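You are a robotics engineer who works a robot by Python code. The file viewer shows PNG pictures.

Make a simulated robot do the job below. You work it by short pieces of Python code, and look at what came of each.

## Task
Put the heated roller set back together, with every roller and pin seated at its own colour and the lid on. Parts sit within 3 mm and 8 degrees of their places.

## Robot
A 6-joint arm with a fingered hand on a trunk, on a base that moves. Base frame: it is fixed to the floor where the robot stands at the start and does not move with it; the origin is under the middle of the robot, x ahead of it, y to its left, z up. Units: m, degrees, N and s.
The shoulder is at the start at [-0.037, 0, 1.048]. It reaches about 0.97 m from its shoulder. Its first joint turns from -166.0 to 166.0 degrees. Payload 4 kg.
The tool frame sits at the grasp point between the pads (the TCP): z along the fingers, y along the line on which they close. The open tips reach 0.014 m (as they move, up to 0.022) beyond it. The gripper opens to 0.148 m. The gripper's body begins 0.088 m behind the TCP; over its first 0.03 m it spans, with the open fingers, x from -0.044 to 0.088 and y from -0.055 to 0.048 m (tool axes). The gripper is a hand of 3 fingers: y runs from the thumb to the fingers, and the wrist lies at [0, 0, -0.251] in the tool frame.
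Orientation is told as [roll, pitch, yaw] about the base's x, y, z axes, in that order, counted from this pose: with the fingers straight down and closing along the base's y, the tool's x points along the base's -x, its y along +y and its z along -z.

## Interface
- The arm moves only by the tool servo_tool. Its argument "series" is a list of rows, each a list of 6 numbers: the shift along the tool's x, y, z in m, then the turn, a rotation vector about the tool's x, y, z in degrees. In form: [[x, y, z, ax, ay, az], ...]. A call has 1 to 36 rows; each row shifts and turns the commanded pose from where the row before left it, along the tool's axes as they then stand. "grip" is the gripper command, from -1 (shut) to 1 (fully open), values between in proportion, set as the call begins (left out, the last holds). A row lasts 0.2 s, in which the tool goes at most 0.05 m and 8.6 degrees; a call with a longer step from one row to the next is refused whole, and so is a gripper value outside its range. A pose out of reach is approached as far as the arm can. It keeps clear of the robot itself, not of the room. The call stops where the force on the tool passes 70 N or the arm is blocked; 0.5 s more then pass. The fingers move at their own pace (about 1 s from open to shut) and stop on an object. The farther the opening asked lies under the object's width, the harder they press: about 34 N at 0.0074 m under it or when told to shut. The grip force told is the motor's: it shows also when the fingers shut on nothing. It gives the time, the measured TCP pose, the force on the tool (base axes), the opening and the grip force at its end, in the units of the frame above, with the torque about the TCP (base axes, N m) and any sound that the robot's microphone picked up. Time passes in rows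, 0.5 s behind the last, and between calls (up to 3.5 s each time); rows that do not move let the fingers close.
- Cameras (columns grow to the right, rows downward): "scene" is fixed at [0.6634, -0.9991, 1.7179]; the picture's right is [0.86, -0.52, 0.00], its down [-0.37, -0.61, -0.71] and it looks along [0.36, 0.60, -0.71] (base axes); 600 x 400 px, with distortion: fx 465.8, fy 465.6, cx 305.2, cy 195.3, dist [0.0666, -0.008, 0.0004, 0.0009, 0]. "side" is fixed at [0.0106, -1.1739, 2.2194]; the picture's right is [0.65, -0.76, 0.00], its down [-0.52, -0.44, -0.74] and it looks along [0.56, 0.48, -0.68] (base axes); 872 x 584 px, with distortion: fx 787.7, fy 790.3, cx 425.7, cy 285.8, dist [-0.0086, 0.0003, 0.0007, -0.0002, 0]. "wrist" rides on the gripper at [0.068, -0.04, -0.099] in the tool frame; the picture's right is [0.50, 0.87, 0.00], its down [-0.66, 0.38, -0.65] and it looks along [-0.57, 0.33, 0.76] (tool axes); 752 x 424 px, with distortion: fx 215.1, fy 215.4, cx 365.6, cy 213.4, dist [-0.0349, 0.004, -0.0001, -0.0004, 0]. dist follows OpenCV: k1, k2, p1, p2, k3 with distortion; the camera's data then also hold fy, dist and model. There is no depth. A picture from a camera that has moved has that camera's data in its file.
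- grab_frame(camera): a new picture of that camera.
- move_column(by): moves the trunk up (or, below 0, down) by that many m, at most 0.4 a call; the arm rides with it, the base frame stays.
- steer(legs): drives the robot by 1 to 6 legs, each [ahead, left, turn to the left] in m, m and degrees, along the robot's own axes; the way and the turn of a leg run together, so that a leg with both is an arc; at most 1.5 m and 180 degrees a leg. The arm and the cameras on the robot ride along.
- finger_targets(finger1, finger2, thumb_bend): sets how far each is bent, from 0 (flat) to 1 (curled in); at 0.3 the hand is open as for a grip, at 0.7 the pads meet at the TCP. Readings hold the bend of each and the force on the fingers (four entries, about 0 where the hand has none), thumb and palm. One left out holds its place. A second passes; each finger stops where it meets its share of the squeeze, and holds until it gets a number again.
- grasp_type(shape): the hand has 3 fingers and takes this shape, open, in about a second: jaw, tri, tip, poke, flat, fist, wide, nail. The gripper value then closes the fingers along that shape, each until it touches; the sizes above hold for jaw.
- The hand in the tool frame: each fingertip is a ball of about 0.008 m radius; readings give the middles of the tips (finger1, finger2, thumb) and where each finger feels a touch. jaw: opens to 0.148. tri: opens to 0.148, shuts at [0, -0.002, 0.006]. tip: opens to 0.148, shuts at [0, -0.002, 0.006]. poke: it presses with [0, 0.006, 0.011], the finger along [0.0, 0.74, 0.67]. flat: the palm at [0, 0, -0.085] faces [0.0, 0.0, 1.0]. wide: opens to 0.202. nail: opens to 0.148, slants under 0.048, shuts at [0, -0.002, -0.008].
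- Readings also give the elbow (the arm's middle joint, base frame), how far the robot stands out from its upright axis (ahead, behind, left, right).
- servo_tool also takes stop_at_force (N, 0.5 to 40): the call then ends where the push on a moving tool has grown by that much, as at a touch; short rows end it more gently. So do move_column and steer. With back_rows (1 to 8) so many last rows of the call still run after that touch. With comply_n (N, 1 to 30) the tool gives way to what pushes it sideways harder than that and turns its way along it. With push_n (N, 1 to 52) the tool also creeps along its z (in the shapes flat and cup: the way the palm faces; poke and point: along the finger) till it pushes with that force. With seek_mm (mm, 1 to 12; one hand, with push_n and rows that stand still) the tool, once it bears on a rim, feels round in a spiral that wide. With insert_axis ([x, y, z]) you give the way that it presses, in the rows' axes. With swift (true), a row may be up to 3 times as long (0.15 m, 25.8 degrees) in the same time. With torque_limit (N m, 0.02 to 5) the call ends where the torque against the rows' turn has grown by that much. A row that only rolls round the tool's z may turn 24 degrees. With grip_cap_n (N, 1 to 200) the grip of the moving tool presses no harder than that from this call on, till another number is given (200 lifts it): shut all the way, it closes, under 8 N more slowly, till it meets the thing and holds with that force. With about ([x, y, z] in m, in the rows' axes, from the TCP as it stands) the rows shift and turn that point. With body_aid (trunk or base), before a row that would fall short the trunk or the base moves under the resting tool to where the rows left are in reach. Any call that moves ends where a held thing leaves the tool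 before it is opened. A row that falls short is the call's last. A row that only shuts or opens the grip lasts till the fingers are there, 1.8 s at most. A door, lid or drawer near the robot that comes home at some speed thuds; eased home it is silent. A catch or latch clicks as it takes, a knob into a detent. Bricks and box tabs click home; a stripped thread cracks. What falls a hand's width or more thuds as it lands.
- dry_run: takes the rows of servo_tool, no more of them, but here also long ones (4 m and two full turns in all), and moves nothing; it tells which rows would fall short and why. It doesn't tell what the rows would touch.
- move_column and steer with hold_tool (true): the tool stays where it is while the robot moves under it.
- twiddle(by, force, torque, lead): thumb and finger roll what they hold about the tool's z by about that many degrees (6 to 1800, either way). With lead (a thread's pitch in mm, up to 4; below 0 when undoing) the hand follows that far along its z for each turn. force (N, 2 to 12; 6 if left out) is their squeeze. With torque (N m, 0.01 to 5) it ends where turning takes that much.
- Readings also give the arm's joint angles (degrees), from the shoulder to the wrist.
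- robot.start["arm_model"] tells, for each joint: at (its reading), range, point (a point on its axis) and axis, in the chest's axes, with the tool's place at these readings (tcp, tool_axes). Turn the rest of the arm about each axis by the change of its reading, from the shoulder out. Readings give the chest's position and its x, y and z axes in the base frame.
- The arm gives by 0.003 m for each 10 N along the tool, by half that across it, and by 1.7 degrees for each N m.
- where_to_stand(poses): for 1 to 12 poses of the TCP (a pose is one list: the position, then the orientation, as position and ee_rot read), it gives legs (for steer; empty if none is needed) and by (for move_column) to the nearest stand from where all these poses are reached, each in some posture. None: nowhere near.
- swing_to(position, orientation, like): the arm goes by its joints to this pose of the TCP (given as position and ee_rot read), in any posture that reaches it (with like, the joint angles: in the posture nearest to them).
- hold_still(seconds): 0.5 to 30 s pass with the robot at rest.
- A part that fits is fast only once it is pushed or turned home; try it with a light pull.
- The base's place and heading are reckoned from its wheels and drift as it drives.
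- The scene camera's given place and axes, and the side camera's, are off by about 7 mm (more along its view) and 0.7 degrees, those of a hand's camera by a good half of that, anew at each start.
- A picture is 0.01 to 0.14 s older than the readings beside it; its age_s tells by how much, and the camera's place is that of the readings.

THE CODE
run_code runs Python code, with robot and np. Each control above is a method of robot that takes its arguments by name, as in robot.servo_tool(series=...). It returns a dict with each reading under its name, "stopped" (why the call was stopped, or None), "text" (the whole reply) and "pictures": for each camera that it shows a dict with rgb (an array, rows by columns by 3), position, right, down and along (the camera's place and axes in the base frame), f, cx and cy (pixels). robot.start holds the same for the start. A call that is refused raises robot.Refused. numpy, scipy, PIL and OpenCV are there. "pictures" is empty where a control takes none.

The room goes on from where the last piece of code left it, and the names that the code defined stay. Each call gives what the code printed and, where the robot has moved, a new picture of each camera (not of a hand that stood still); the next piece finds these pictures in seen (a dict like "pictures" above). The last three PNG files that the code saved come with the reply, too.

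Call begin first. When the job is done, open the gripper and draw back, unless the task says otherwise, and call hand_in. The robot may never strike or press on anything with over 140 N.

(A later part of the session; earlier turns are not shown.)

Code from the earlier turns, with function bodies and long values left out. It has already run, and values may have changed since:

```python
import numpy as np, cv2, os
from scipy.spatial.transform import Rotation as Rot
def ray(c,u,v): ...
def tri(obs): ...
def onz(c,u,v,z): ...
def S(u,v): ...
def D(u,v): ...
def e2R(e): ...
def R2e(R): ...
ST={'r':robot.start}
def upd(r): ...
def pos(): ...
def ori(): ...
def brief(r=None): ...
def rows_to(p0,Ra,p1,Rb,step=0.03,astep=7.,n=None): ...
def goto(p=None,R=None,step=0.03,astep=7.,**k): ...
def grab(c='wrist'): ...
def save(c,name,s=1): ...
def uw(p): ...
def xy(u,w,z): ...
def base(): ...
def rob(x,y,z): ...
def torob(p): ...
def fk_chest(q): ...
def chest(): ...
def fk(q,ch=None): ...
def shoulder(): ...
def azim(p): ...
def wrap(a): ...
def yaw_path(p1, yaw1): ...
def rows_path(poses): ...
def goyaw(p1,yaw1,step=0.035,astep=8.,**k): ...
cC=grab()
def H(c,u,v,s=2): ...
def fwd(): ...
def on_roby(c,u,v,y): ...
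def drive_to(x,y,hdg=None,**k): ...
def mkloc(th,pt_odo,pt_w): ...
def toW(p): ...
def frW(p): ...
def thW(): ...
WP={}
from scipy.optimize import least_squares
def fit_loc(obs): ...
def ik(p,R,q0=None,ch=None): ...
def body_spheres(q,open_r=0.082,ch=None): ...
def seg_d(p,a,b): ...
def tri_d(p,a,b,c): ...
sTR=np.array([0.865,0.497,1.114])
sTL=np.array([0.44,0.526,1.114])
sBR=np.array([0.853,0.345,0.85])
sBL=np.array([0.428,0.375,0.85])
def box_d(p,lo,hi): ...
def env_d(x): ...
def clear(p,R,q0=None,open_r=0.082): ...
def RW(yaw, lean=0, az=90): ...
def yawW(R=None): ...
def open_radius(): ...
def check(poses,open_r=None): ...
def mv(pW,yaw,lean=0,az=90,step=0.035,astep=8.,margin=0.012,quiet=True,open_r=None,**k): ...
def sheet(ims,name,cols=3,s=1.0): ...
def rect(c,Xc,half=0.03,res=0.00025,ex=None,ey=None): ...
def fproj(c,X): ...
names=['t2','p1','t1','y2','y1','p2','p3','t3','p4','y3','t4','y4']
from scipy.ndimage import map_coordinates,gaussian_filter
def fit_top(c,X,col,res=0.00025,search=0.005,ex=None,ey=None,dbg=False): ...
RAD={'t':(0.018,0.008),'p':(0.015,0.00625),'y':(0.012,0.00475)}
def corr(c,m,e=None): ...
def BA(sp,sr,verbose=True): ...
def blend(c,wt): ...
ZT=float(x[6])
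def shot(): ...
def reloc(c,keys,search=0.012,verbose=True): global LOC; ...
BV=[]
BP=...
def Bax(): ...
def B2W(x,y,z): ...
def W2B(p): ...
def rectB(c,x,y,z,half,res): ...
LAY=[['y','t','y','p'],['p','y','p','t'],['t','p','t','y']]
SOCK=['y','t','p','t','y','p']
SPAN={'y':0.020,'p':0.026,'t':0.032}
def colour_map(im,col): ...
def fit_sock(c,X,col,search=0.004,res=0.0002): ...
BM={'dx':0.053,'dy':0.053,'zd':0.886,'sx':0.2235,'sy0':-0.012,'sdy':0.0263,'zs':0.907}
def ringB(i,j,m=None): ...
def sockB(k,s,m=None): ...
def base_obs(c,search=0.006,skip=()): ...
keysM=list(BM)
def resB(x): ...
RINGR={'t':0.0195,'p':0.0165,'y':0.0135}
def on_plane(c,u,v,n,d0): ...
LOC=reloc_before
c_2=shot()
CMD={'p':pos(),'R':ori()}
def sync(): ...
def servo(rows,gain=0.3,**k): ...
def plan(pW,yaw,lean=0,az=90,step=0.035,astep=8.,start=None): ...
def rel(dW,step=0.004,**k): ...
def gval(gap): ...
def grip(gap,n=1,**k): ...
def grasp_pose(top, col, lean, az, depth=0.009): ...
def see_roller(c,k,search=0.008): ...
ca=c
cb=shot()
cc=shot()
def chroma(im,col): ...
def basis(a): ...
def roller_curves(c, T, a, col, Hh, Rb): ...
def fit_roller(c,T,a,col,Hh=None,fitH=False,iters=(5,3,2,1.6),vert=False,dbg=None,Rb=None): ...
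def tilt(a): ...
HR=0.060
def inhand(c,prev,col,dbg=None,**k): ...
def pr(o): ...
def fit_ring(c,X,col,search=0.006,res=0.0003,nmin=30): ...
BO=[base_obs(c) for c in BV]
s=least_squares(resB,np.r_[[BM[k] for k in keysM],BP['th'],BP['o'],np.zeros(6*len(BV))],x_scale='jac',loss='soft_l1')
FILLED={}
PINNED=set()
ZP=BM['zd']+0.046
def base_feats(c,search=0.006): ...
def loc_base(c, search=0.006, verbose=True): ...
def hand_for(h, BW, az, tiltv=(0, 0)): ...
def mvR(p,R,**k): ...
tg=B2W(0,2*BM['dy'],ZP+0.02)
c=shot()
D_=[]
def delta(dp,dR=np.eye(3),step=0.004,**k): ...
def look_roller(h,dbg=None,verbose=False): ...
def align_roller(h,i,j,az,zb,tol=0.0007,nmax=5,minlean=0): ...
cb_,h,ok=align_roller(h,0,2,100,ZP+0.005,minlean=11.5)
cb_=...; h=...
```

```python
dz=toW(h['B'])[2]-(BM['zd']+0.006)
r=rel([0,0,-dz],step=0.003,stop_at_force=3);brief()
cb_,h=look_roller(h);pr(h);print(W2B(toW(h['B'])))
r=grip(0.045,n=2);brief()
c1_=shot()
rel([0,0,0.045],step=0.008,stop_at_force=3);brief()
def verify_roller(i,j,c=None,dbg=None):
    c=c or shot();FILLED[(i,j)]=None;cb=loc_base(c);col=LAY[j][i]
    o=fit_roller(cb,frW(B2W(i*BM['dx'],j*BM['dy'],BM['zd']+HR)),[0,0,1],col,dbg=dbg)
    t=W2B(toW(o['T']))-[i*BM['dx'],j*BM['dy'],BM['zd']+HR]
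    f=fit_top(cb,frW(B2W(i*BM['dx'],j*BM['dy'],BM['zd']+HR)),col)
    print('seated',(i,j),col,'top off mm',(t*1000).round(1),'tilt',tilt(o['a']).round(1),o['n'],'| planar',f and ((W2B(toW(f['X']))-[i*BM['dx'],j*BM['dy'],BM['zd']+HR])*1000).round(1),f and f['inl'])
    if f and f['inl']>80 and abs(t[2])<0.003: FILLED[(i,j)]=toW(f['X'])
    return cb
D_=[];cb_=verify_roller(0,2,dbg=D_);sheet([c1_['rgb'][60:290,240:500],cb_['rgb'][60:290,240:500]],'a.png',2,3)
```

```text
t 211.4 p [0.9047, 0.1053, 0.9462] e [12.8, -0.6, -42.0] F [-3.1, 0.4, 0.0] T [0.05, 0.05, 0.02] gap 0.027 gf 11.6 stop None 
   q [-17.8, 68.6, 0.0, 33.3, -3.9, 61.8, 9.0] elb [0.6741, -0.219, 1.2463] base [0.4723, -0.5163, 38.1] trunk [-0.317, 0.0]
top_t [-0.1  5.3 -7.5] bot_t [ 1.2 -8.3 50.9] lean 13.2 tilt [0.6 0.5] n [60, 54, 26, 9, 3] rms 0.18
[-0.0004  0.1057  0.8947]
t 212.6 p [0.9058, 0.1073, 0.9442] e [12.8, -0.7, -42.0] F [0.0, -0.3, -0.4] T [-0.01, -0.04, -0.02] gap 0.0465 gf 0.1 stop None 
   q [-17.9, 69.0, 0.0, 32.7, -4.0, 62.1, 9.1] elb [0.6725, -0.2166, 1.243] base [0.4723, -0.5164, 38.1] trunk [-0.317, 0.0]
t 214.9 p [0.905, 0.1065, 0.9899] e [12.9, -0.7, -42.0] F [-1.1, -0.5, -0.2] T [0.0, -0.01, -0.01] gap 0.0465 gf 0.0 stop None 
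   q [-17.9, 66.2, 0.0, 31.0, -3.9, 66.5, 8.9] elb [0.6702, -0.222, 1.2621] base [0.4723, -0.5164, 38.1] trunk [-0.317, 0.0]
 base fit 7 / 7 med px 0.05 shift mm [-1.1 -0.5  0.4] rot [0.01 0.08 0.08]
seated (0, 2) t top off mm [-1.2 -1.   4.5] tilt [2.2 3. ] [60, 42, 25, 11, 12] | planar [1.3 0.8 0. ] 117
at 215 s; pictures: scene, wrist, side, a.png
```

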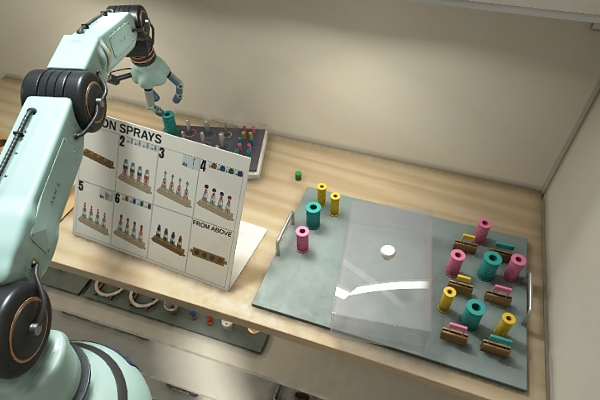

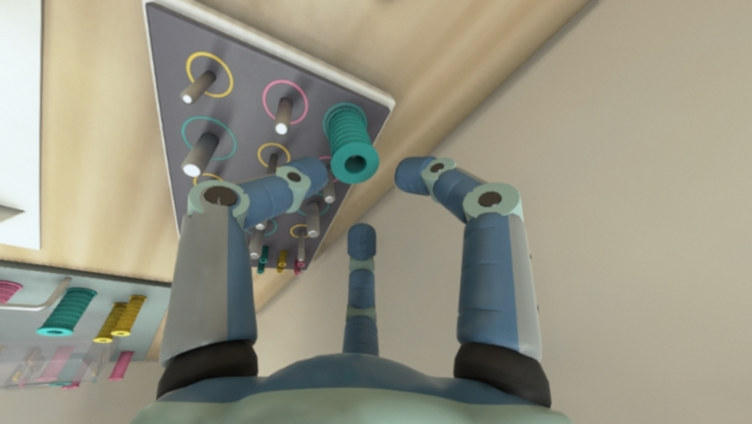

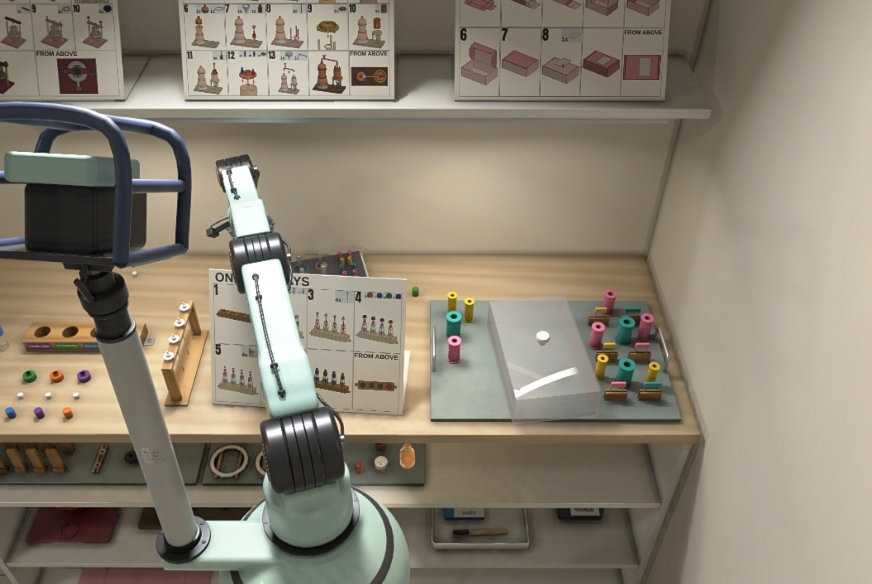

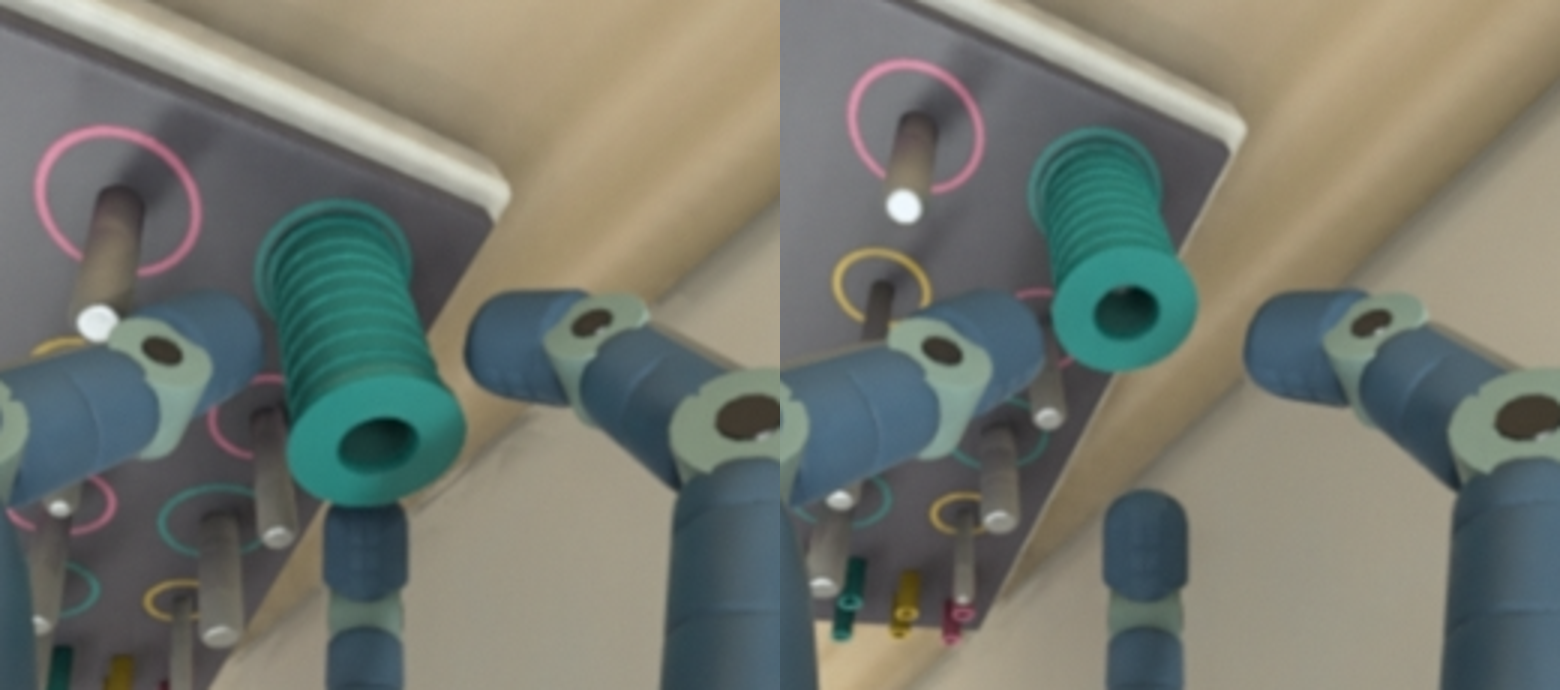

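```python
VV=[cb_]
for pW,yaw,lean,az in [((0.53,0.73,1.01),75,10,100),((0.53,0.74,1.01),140,10,100)]:
    mv(pW,yaw,lean,az);VV.append(loc_base(shot()))
def tri_top(views,i,j):
    col=LAY[j][i];o=[];X0=frW(B2W(i*BM['dx'],j*BM['dy'],BM['zd']+HR));Rs=[]
    for v in views:
        uv=fproj(v,X0)[0]
        if not(10<uv[0]<742 and 10<uv[1]<370): continue
        f=fit_top(v,X0,col)
        if f and f['inl']>=80: o.append((v,*f['uv']));Rs.append((round(f['R']*1000,2),round(f['r']*1000,2)))
    if len(o)<2: print((i,j),'too few views',len(o));return None
    X,e=tri(o);print((i,j),col,'top off mm',((W2B(toW(X))-[i*BM['dx'],j*BM['dy'],BM['zd']+HR])*1000).round(1),'res',e,Rs);return toW(X)
X=tri_top(VV,0,2);FILLED[(0,2)]=X
sheet([rectB(v,0,0.106,BM['zd'],0.04,0.00015) for v in VV],'a.png',3)
```

```text
base fit 21 / 21 med px 0.07 shift mm [-0.1 -0.7  0.7] rot [-0.02  0.05  0.  ]
 base fit 9 / 9 med px 0.05 shift mm [ 0.3 -0.5 -0.4] rot [-0.   -0.   -0.02]
(0, 2) t top off mm [0.4 0.2 1.6] res [0.0, 0.0] [(np.float64(18.16), np.float64(8.05)), (np.float64(18.06), np.float64(7.86))]
at 220 s; pictures: scene, wrist, side, a.png
```

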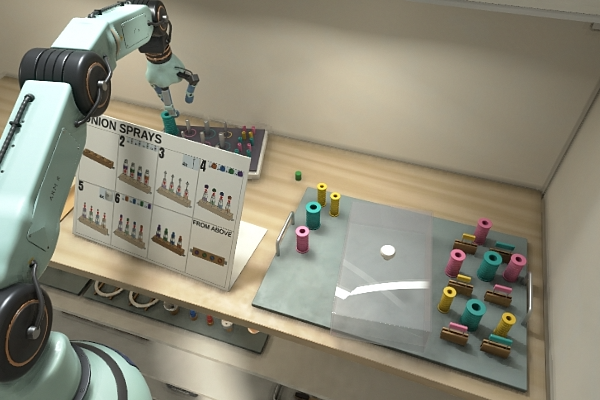

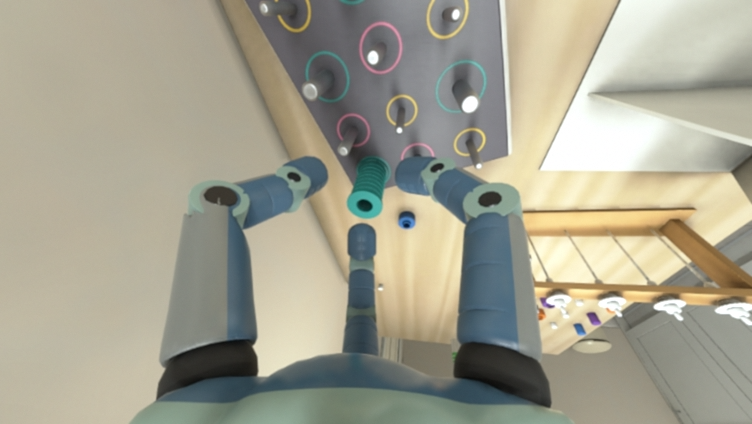

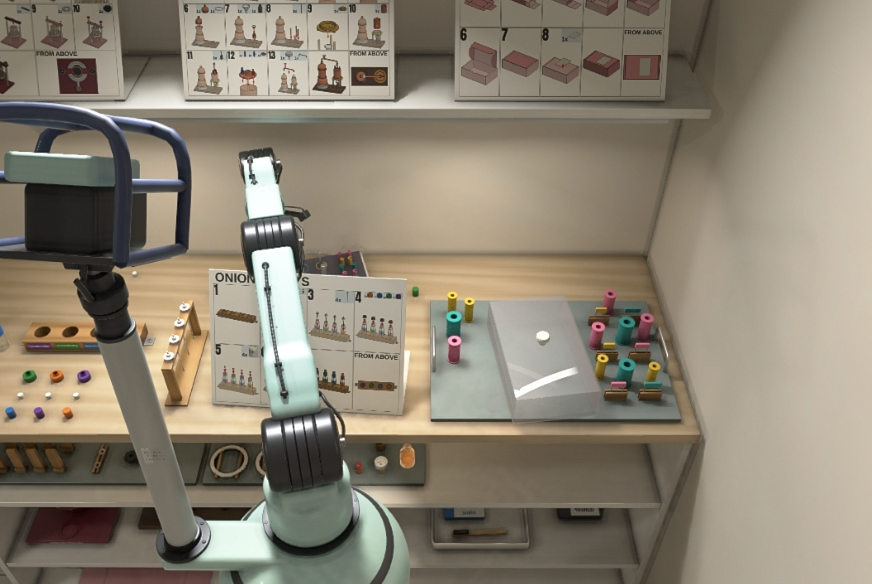

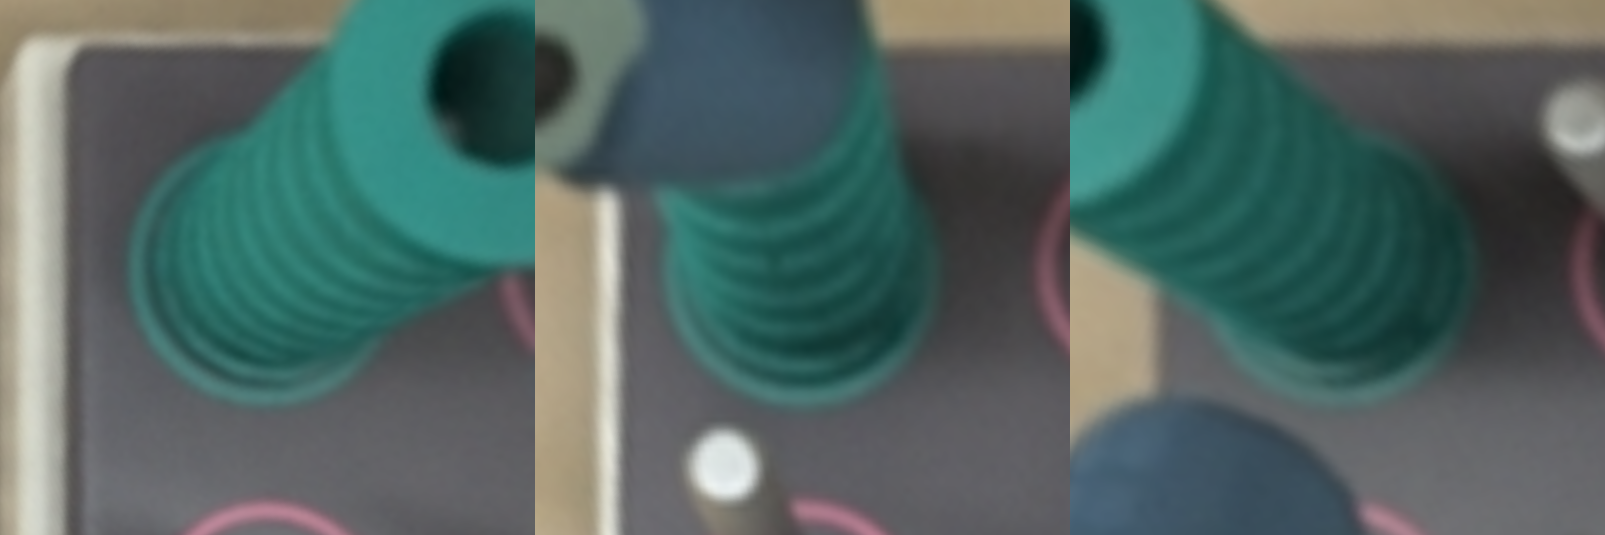

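```python
HS=HR+0.0016
b_=toW(onz(*H(c_2,779,186),0.865));o_,d_=ray(*H(c_2,787,212));o_=toW(o_);d_=LOC['R'].T@d_
t_=((b_-o_)[:2]@d_[:2])/(d_[:2]@d_[:2]);print('lid FL bottom',b_,'top',o_+d_*t_)
for z in (0.935,0.94,0.945):
    Lc=[toW(onz(*H(c_2,u,v),z)) for u,v in[(787,212),(487,254),(626,545),(800,532)]];print(z,np.array(Lc)[:,:2].round(4).tolist(),[round(float(np.linalg.norm(Lc[i]-Lc[(i+1)%4])),4) for i in range(4)])
print('handle',[toW(onz(*H(c_2,u,v),z)) for u,v,z in[(949,369,0.865),(968,400,0.905),(935,472,0.905)]])
```

```text
lid FL bottom [1.0868 0.3159 0.865 ] top [1.0876 0.3163 0.931 ]
0.935 [[1.0881, 0.3153], [1.268, 0.3401], [1.2285, 0.644], [1.0461, 0.6179]] [0.1817, 0.3064, 0.1843, 0.3055]
0.94 [[1.0887, 0.3141], [1.2652, 0.3384], [1.2264, 0.6365], [1.0475, 0.6109]] [0.1782, 0.3006, 0.1808, 0.2997]
0.945 [[1.0893, 0.3128], [1.2624, 0.3367], [1.2243, 0.629], [1.0489, 0.6039]] [0.1748, 0.2948, 0.1773, 0.2939]
handle [array([0.9174, 0.4639, 0.865 ]), array([0.9143, 0.4693, 0.905 ]), array([0.9142, 0.5591, 0.905 ])]
at 220 s; pictures: none, as the robot has not moved
```

```python
LIDC=np.array([[1.088,0.315],[1.267,0.339],[1.227,0.641],[1.047,0.615]]);LIDZ=0.94
ONTRAY=set(names)-{'t2'}
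PINS={}
def cyl_d(p,c,R,z0,z1):
    dr=np.hypot(*(p[:2]-c[:2]))-R;dz=max(z0-p[2],p[2]-z1);return np.hypot(max(dr,0),max(dz,0)) if (dr>0 or dz>0) else max(dr,dz)
def obox_d(p,c,th,hx,hy,z0,z1):
    d=p[:2]-np.array(c[:2]);x=d@[np.cos(th),np.sin(th)];y=d@[-np.sin(th),np.cos(th)]
    return np.linalg.norm(np.maximum(0,[abs(x)-hx,abs(y)-hy,z0-p[2],p[2]-z1]))
def local_d(p,skip=()):
    D={}
    if p[0]>0.85:
        for k in ONTRAY:
            if k not in skip: D[k]=cyl_d(p,WP[k],RAD[k[0]][0],0.865,ZT)
        if LIDC is not None:
            e=LIDC[1]-LIDC[0];D['lid']=obox_d(p,LIDC.mean(0),np.arctan2(e[1],e[0]),0.0915,0.152,0.865,LIDZ);D['knob']=cyl_d(p,LIDC.mean(0),0.014,0.93,0.968)
        for u in (0.915,1.442): D['handle%.1f'%u]=seg_d(p,np.array([u,0.46,0.905]),np.array([u,0.565,0.905]))-0.005
        for k,v in PINS.items():
            if k not in skip and v.get('tray'): D[k]=obox_d(p,v['c'],v['th'],SPAN[v['col']]/2+0.005,0.005,0.865,v['c'][2]+0.005)
            D['h'+k]=obox_d(p,v['hc'],v['th'],0.027,0.008,0.865,0.887)
        D['tray']=p[2]-0.865
    else:
        for j in range(3):
            for i in range(4):
                if (i,j) in skip: continue
                c_=B2W(*ringB(i,j));col=LAY[j][i]
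                D[(i,j)]=cyl_d(p,c_,RAD[col][0]+0.0005,0.886,0.949) if (i,j) in FILLED else cyl_d(p,c_,RAD[col][1]-0.0015,0.886,0.934)
        for k in range(6):
            if ('s',k) in skip: continue
            D[('s',k)]=obox_d(p,B2W(*sockB(k,0)),BP['th'],SPAN[SOCK[k]]/2+0.0055,0.0055,0.886,PINTOP if k in PINNED else BM['zs'])
        D['back']=0.885-p[1]
    k=min(D,key=D.get);return D[k],k
PINTOP=0.93
def finger_pts(r):
    j1=np.interp(r,[0.013,0.024,0.0336,0.045,0.082],[0.0302,0.0399,0.0487,0.0575,0.0782]);z1=np.interp(r,[0.013,0.0336,0.045,0.082],[-0.0102,-0.011,-0.0136,-0.0171])
    j2=np.interp(r,[0.013,0.024,0.0336,0.045,0.082],[0.0448,0.0529,0.0584,0.0627,0.0671]);z2=np.interp(r,[0.013,0.045,0.082],[-0.040,-0.0465,-0.048])
    ch=[(r,0.006,0.0088),((r+j1)/2,(0.006+z1)/2,0.0088),(j1,z1,0.0095),((2*j1+j2)/3,(2*z1+z2)/3,0.0095),((j1+2*j2)/3,(z1+2*z2)/3,0.0095),(j2,z2,0.011)]
    return [(np.array([a*np.cos(np.radians(t)),a*np.sin(np.radians(t)),z]),q) for t in(30,150,270) for a,z,q in ch]
def hand_clear(pW,RWm,gap,skip=(),ups=(0,0.012,0.03)):
    best=(9,None)
    for dz in ups:
        for x,q in finger_pts(gap/2+0.008):
            d,k=local_d(np.array(pW)+RWm@x+[0,0,dz],skip)
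            if d-q<best[0]: best=(d-q,k)
    return best
def best_az(k,lean,gap,azs=range(-180,180,10),show=4):
    out=[]
    for az in azs:
        g=grasp_pose(WP[k],k[0],lean,az);R=RW(az-90,lean,az)
        cl=hand_clear(g,LOC['R'].T@R,gap,skip=(k,))
        if cl[0]<0.001: continue
        q0=np.array(ST['r']['joint angles'],float);q0[6]=wrap(-93-(az-90)+azim(frW(g))-thW())
        b,q,e=clear(frW(g+[0,0,0.08]),R,q0,gap/2+0.008);b2,q2,e2=clear(frW(g),R,q,gap/2+0.008)
        if max(e,e2)>1e-4 or min(q[3],q2[3])<24 or min(b[0],b2[0])<0.015 or abs(q2[6])>160 or abs(q2[5])<20 or abs(q2[4])>75: continue
        out.append((round(min(cl[0],0.012)*1000-abs(wrap(az-90))*0.008,2),az,round(cl[0]*1000,1),cl[1],round(q2[3]),round(q2[6])))
    out.sort(reverse=True);print(' az options',out[:show]);return out[0][1] if out else None
def pick_roller(k,lean,az=None,extra=0.012,zup=1.02):
    col=k[0];gap=2*RAD[col][0]+extra
    az=best_az(k,lean,gap) if az is None else az
    grip(gap);g=grasp_pose(WP[k],col,lean,az)
    p=toW(pos())
    mv([g[0],g[1],max(zup,g[2]+0.06)],az-90,lean,az)
    mv(g+[0,0,0.045],az-90,lean,az,step=0.02)
    c=shot();s=see_roller(c,k,search=0.012)
    if s is None: save(c,'a.png',2);raise RuntimeError('roller not seen')
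    print(' roller seen off',((s[0]-WP[k])*1000).round(1));Xk=s[0]
    e=toW(c['tp'])-grasp_pose(Xk,col,lean,az);rel([-e[0]*0.9,-e[1]*0.9,0.028-e[2]],step=0.008)
    c=shot();Xk=see_roller(c,k,0.012)[0];e=toW(c['tp'])-grasp_pose(Xk,col,lean,az)
    r=rel([-e[0]*0.7,-e[1]*0.7,-e[2]],step=0.005,stop_at_force=3)
    if r['stopped']: raise RuntimeError('stopped going down '+str(r['stopped']))
    for it in range(3):
        c=shot();o=fit_roller(c,frW(Xk),[0,0,1],col,vert=True);e=toW(c['tp'])-grasp_pose(toW(o['T']),col,lean,az)
        s=fit_top(c,frW(Xk),col,search=0.006);e2=toW(c['tp'])-grasp_pose(toW(s['X']),col,lean,az);print(' pregrasp err',(e*1000).round(1),(e2*1000).round(1),o['n'])
        e=(e+e2)/2
        if np.linalg.norm(e[:2])<0.001 or it==2: break
        rel(-e*0.7,step=0.001)
    h={'Tt':c['tR'].T@(o['T']-c['tp']),'at':c['tR'].T@[0,0,1],'col':col}
    r=grip(0,n=3,grip_cap_n=5);r=grip(0,n=1,grip_cap_n=12);print(' gap',r['finger_gap'],r['finger forces'])
    rel([0,0,0.012],step=0.004);rel([0,0,zup-toW(pos())[2]],step=0.02);ONTRAY.discard(k)
    c=shot();D_=[];h=inhand(c,h,col,dbg=D_,iters=(7,5,3,2,1.6));pr(h);sheet(D_,'h.png',1,0.6);return h
def to_base(lean=10,yaw=0):
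    p=toW(pos())
    if p[0]>0.9:
        if p[1]<0.55: mv((max(p[0],1.02),0.57,1.02),yaw,lean,90)
        mv((0.96,0.68,1.02),yaw,lean,90)
    mv((0.80,0.71,1.02),yaw,lean,90)
def to_tray(lean=5,yaw=0):
    p=toW(pos())
    if p[2]<1.01: rel([0,0,1.015-p[2]],step=0.02)
    mv((0.80,0.71,1.02),yaw,max(lean,5),90);mv((0.96,0.67,1.02),yaw,lean,90)
to_tray();h=pick_roller('p1',7);brief()
```

```text
az options [(11.36, 170, np.float64(12.3), 't1', 93, -121), (11.28, -180, np.float64(17.4), 't1', 92, -129), (11.2, -170, np.float64(18.8), 'handle0.9', 91, -138), (11.12, -160, np.float64(15.4), 'handle0.9', 90, -147)]
 roller seen off [-0.3  0.2  0. ]
 pregrasp err [-0.9 -0.6 -0.5] [-0.7 -0.8 -0.2] [59, 53, 33, 17, 16]
 pregrasp err [-0.9 -0.4 -0.2] [-0.7 -0.7  0.1] [60, 51, 37, 16, 16]
 gap 0.0217 [10.6, 10.0, 0.0, 0.0, 10.5, 0.1]
top_t [ 0.9  0.4 -5.7] bot_t [ 0.9 -3.5 54.2] lean 3.7 tilt [ 3.1 -0.5] n [60, 57, 33, 9, 4] rms 0.18
t 239.7 p [0.9989, -0.4389, 1.0206] e [6.9, 0.1, 27.9] F [0.5, 0.0, -0.3] T [0.0, -0.03, -0.01] gap 0.0217 gf 11.8 stop None 
   q [32.6, 33.0, 0.0, 91.0, 10.2, 55.9, -118.3] elb [0.7164, -0.4857, 1.4473] base [0.4723, -0.5164, 38.1] trunk [-0.317, 0.0]
at 240 s; pictures: scene, wrist, side, h.png
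```

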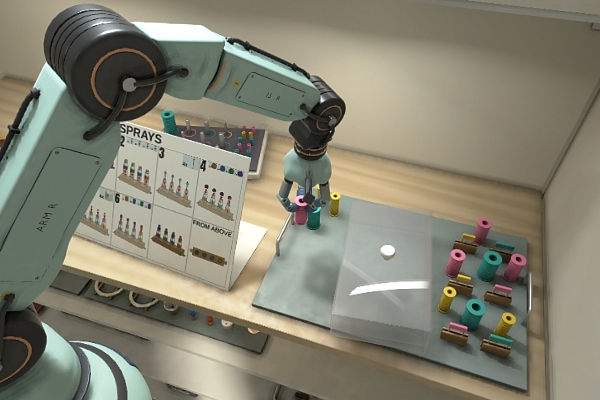

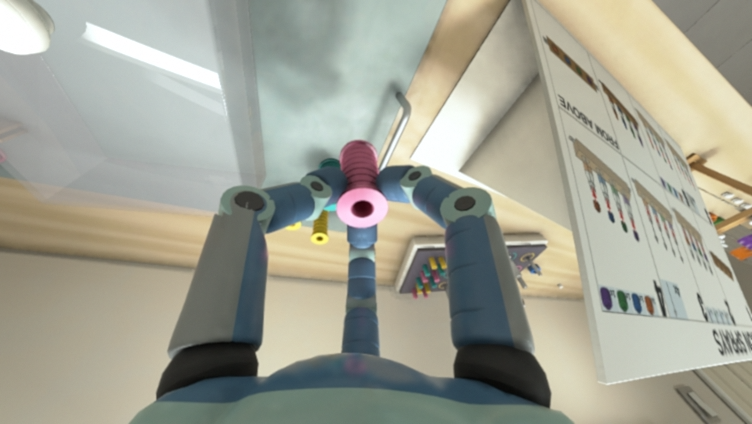

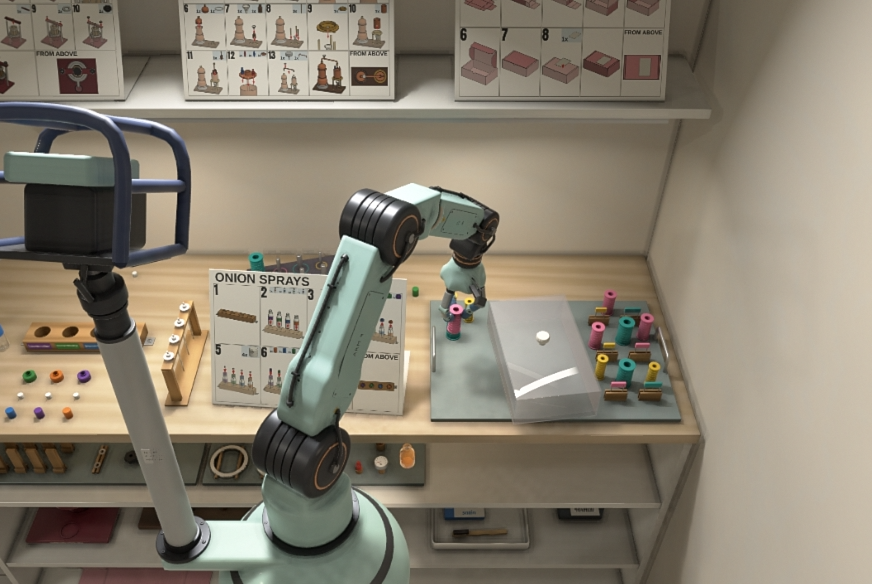

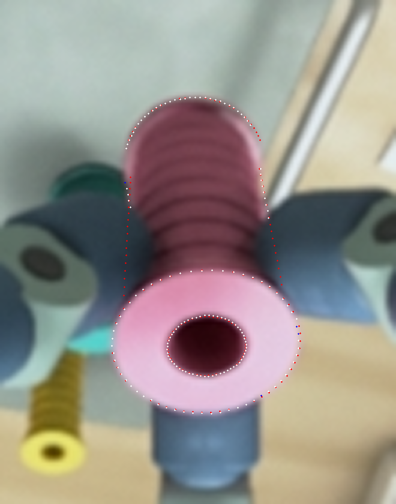

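```python
def min_lean(i,j,az,zb=0.962,q4=24):
    for ln in range(0,30):
        hh={'lean':ln,'at':np.array([0,np.sin(np.radians(ln)),-np.cos(np.radians(ln))]),'Bt':np.array([0,0,0.006])+0.047*np.array([0,-np.sin(np.radians(ln)),np.cos(np.radians(ln))])}
        p,R=hand_for(hh,B2W(i*BM['dx'],j*BM['dy'],zb),az);q,e=ik(p,R,[0,55,0,50,0,65,0])
        if e<1e-4 and q[3]>=q4: return ln
def place_roller(h,i,j,az=90,go=True):
    col=h['col'];assert col==LAY[j][i]
    ml=min_lean(i,j,az);dv=np.array([np.cos(np.radians(az)),np.sin(np.radians(az))]);print(' min lean',ml)
    if go:
        tv=-max(0,ml-h['lean'])*dv
        mvR(*hand_for(h,B2W(i*BM['dx'],j*BM['dy'],0.963),az,tv))
    ml=min_lean(i,j,az,ZP+0.005,q4=21)
    for attempt in range(3):
        cb,h,ok=align_roller(h,i,j,az,ZP+0.004,tol=0.0006,nmax=6,minlean=ml)
        if not ok: raise RuntimeError('not aligned')
        z0=pos()[2];r=rel([0,0,-0.016],step=0.002,stop_at_force=3);sank=z0-pos()[2]
        cb,h=look_roller(h);b=W2B(toW(h['B']))-[i*BM['dx'],j*BM['dy'],ZP];print(' sank',round(sank*1000,1),r['stopped'],r['wrist_force'],'bottom',(b*1000).round(1),'tilt',tilt(h['a']).round(1))
        if b[2]<-0.007: break
        rel([0,0,0.004-b[2]],step=0.003)
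    else: raise RuntimeError('did not enter')
    HH['h']=h;return finish_roller(h,i,j,cb)
HH={}
def finish_roller(h,i,j,cb):
    col=h['col'];gap=2*RAD[col][0]+0.006
    pW=toW(cb['tp']);Rw=LOC['R'].T@cb['tR'];zb=toW(h['B'])[2]
    for zr in np.arange(0.005,0.032,0.002):
        cl=hand_clear(pW+[0,0,BM['zd']+zr-zb],Rw,gap+0.002,skip=((i,j),))
        if cl[0]>0.002: break
    print(' release at',round(zr*1000),'mm, clearance',round(cl[0]*1000,1),cl[1])
    # centre the top over the post on the way down
    t=toW(h['T'])-B2W(i*BM['dx'],j*BM['dy'],0)
    r=rel([-0.5*t[0],-0.5*t[1],min(0,BM['zd']+zr-zb)],step=0.003,stop_at_force=5);print(' lowered',r['stopped'],r['wrist_force'])
    cb,h=look_roller(h);print(' bottom above deck',round((toW(h['B'])[2]-BM['zd'])*1000,1))
    if toW(h['B'])[2]>ZP-0.008: raise RuntimeError('too high to let go')
    grip(gap,n=3);rel([0,0,0.985-toW(pos())[2]],step=0.006,stop_at_force=3)
    FILLED[(i,j)]=None;c=loc_base(shot(),verbose=False)
    f=fit_top(c,frW(B2W(i*BM['dx'],j*BM['dy'],BM['zd']+HS)),col)
    if f:
        off=W2B(toW(f['X']))-[i*BM['dx'],j*BM['dy'],0];print(' after release: top off (if seated)',(off[:2]*1000).round(1),'R',round(f['R']*1000,2),f['inl'])
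        if f['inl']>80 and np.linalg.norm(off[:2])<0.002: FILLED[(i,j)]=toW(f['X'])
    save(c['rgb'][20:300,170:560],'p.png',2.5);return c
to_base(lean=h['lean']);place_roller(h,0,1);brief()
```

```text
min lean 1
  it0 err [-0.1 -1.7 28.5] tilt [0.6 0.9] lean 4.8 nf 8 [60, 58, 36, 7, 6] q4 37.7
  it1 err [-1.6  0.4 -0.5] tilt [0.5 0.3] lean 4.8 nf 8 [60, 56, 30, 8, 6] q4 40.3
  it2 err [-0.2 -0.1 -0. ] tilt [0.3 0.2] lean 4.8 nf 8 [60, 54, 32, 8, 5] q4 40.9
 sank 17.2 None [-0.9, -0.2, 0.0] bottom [ -1.5  -0.2 -13.1] tilt [2.4 1. ]
 release at 5 mm, clearance 9.2 (0, 2)
 lowered None [-1.0, 0.1, -0.5]
 bottom above deck 7.5
 after release: top off (if seated) [0.3 0.5] R 15.09 118
t 260.2 p [0.8732, 0.067, 0.9854] e [4.5, -0.3, -52.0] F [0.3, -0.5, -0.2] T [0.01, 0.0, 0.03] gap 0.0372 gf 0.1 stop None 
   q [-17.9, 61.4, 0.0, 40.6, -3.0, 70.2, 18.8] elb [0.6671, -0.2313, 1.2932] base [0.4723, -0.5164, 38.1] trunk [-0.317, 0.0]
at 260 s; pictures: scene, wrist, side, p.png
```

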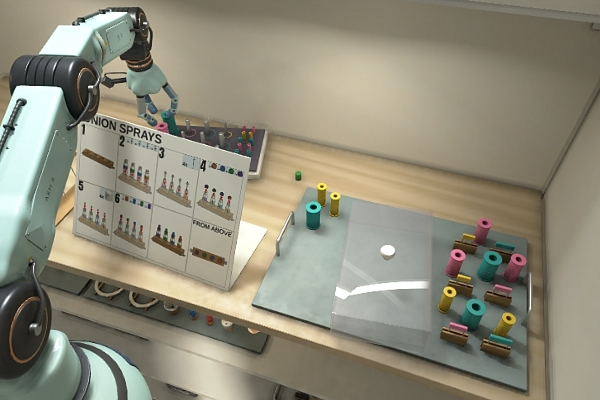

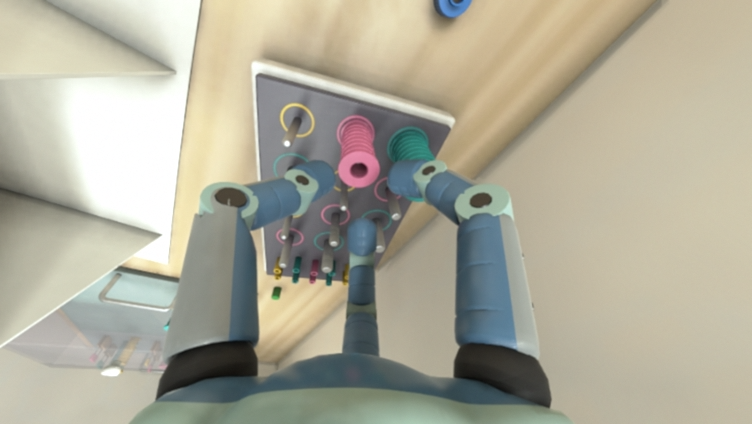

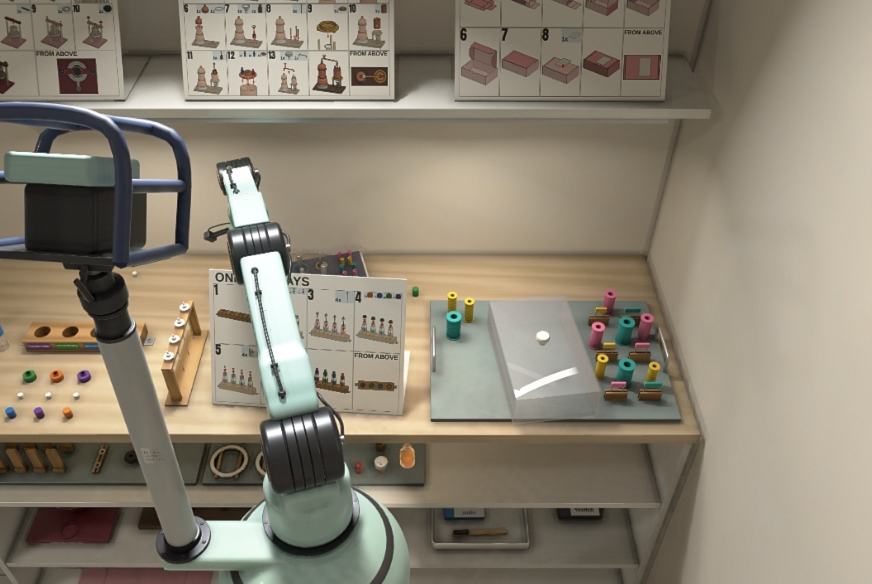

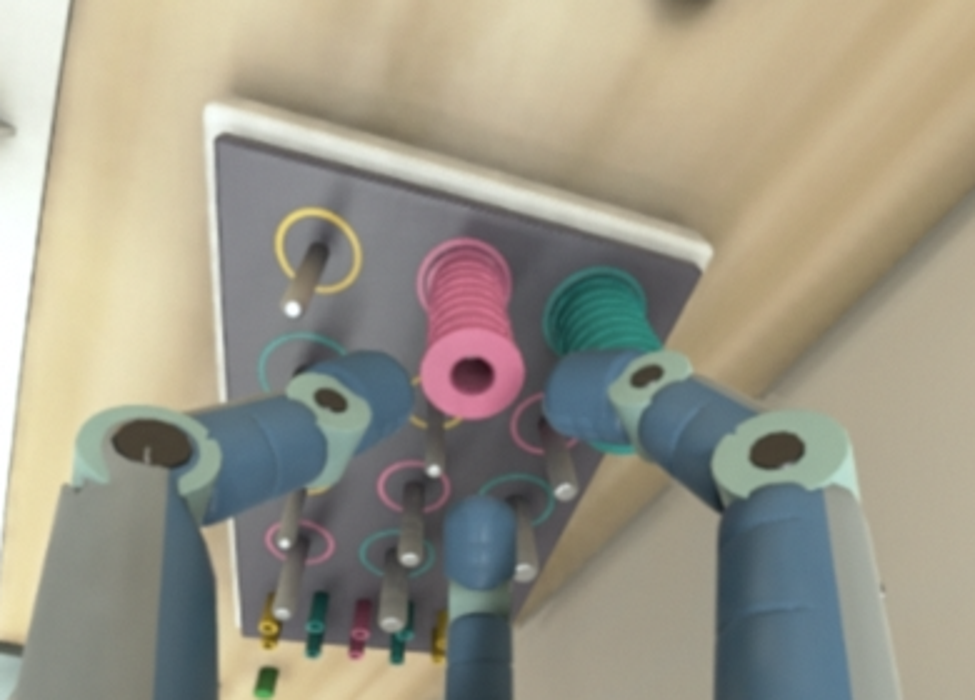

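```python
print('rack base',[toW(onz(*H(BV[1],u,v),0.862)) for u,v in[(1318,180),(1383,210)]])
sheet([BV[4]['rgb'][200:400,400:680],BV[0]['rgb'][150:350,560:752],VV[2]['rgb'][160:360,490:752]],'a.png',3,3)
save(cC['rgb'][0:170,560:752],'b.png',4)
```

```text
rack base [array([0.3851, 0.5987, 0.862 ]), array([0.3354, 0.5981, 0.862 ])]
at 260 s; pictures: b.png
```

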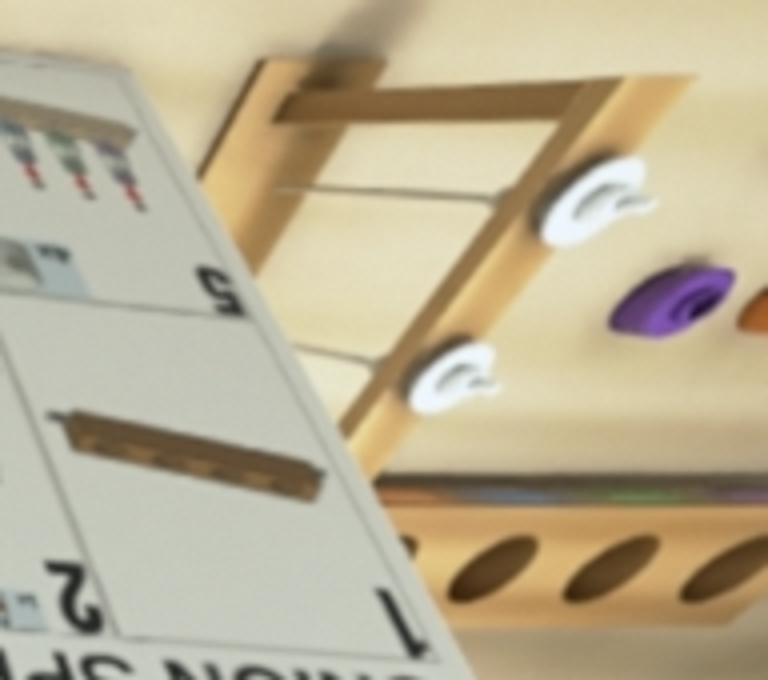

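```python
def z_at(c,u,v,xyW):
    o_,d_=ray(c,u,v);o_=toW(o_);d_=LOC['R'].T@d_;t_=((np.array(xyW)-o_[:2])@d_[:2])/(d_[:2]@d_[:2]);return o_+d_*t_
print('rack top',z_at(*H(BV[0],1305,578),[0.36,0.585]),'spray tip',z_at(*H(BV[0],1398,600),[0.36,0.56]))
def env_d(x):
    return {'sign':min(tri_d(x,sTR,sTL,sBL),tri_d(x,sTR,sBL,sBR),box_d(x,[0.5,0.45,0.85],[0.79,0.55,1.0])),'shelf':box_d(x,[-1,0.655,1.375],[1.6,1,1.8]),'back':0.885-x[1],'right':1.49-x[0],'rack':box_d(x,[0.33,0.35,0.85],[0.385,0.602,1.02])}
AIM=0.0012
def align_roller(h,i,j,az,zb,tol=0.0007,nmax=5,minlean=0):
    a_=np.radians(az-60);tg=B2W(i*BM['dx'],j*BM['dy'],zb)-AIM*np.array([np.cos(a_),np.sin(a_),0])
    for it in range(nmax):
        cb,h=look_roller(h);e=toW(h['B'])-tg;tl=tilt(h['a'])
        print(f'  it{it} err',(e*1000).round(1),'tilt',tl.round(1),'lean',round(h['lean'],1),'nf',cb['nfeat'],h['n'],'q4',ST['r']['joint angles'][3])
        tv=-max(0,minlean-h['lean'])*np.array([np.cos(np.radians(az)),np.sin(np.radians(az))])
        if np.linalg.norm(e[:2])<tol and abs(e[2])<0.002 and np.linalg.norm(tl-tv)<1.3: return cb,h,True
        if it==nmax-1: break
        p,R=hand_for(h,tg,az,tv)
        if np.linalg.norm(tl-tv)<0.7: R=cb['tR'];p=frW(tg)-R@h['Bt']
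        dp=p-cb['tp']
        if np.linalg.norm(dp)<0.003: dp*=0.75
        delta(dp,R@cb['tR'].T,stop_at_force=3)
        if ST['r']['stopped']: print('  stopped',ST['r']['stopped']);return cb,h,False
    return cb,h,np.linalg.norm(e[:2])<0.0012
to_tray();h=pick_roller('y2',0);brief()
```

```text
rack top [0.3601 0.5845 0.9612] spray tip [0.3601 0.5596 0.9875]
 az options [(np.float64(6.26), 130, np.float64(6.6), 'y1', 55, -67), (np.float64(5.94), 10, np.float64(6.6), 'y1', 55, 53), (np.float64(1.6), 140, np.float64(2.0), 'lid', 55, -77), (np.float64(1.44), 20, np.float64(2.0), 'lid', 55, 43)]
 roller seen off [-0.6  0.5  0. ]
 pregrasp err [ 0.5 -0.3 -0.1] [ 0.6 -0.  -0.5] [60, 52, 19, 16, 16]
 gap 0.0168 [9.8, 10.2, 0.0, 0.0, 10.1, 0.0]
top_t [-0.5  0.5 -4.3] bot_t [-0.4  0.5 55.7] lean 0.1 tilt [-0.1  0.2] n [60, 55, 27, 5, 7] rms 0.16
t 277.3 p [1.1246, -0.3869, 1.0199] e [-0.1, -0.1, -12.3] F [0.2, -0.7, -0.5] T [0.02, 0.01, -0.02] gap 0.0163 gf 11.6 stop None 
   q [26.7, 53.2, 0.0, 51.7, 1.7, 71.6, -66.9] elb [0.788, -0.4502, 1.3421] base [0.4723, -0.5164, 38.1] trunk [-0.317, 0.0]
at 277 s; pictures: scene, wrist, side, h.png
```

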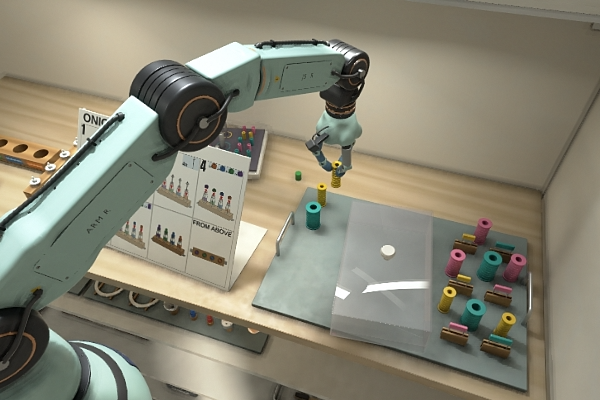

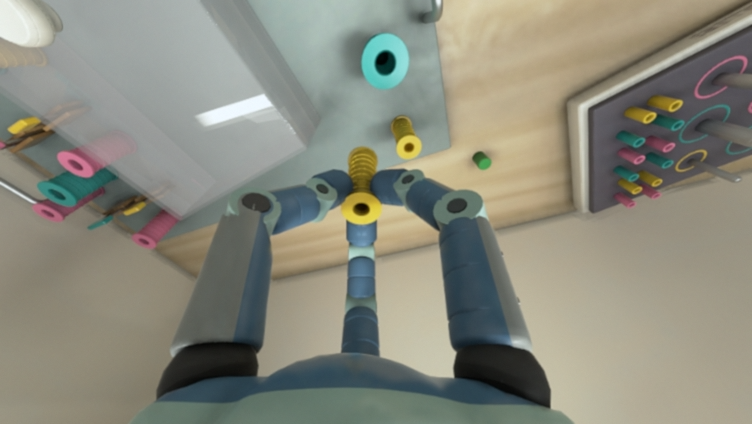

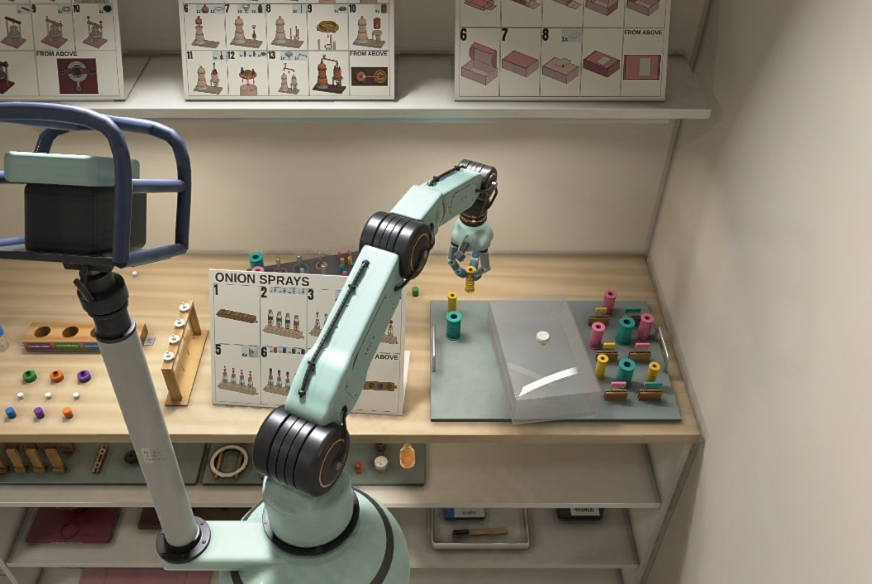

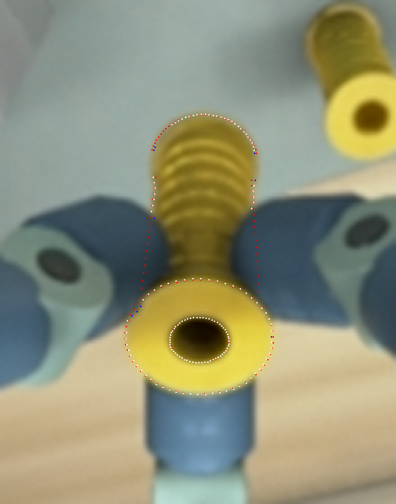

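```python
def to_base(lean=10,yaw=0):
    p=toW(pos())
    if p[0]>0.9:
        if p[1]<0.55: mv((max(p[0],1.02),0.57,1.02),yaw,lean,90)
        mv((0.96,0.66+min(lean,15)*0.002,1.02),yaw,lean,90)
    mv((0.80,0.69+min(lean,15)*0.002,1.02),yaw,lean,90)
to_base(lean=0);place_roller(h,0,0);brief()
```

```text
min lean 0
  it0 err [ 0.9 -0.5 24.7] tilt [-0.6  1.7] lean 1.7 nf 6 [60, 58, 29, 5, 6] q4 56.3
  it1 err [-1.2 -1.7  0.2] tilt [0.4 0.3] lean 1.7 nf 8 [60, 58, 28, 6, 7] q4 61.0
  it2 err [-0.2 -0.   0.5] tilt [0.5 0.3] lean 1.7 nf 8 [60, 58, 28, 6, 7] q4 60.4
 sank 16.1 None [0.3, -0.5, 0.2] bottom [ -1.3   0.2 -11.2] tilt [0.9 0.9]
 release at 5 mm, clearance 13.5 (0, 1)
 lowered None [-0.6, -0.7, -0.4]
 bottom above deck 5.3
 after release: top off (if seated) [-0.   0.5] R 12.04 118
t 295.1 p [0.8416, 0.0255, 0.9872] e [1.3, 0.5, -52.5] F [0.9, 2.0, -0.3] T [-0.02, 0.01, 0.0] gap 0.0304 gf 0.0 stop None 
   q [-17.7, 51.2, 0.0, 60.8, -1.3, 62.8, 18.7] elb [0.6562, -0.2525, 1.3544] base [0.4723, -0.5164, 38.1] trunk [-0.317, 0.0]
at 295 s; pictures: scene, wrist, side, p.png
```

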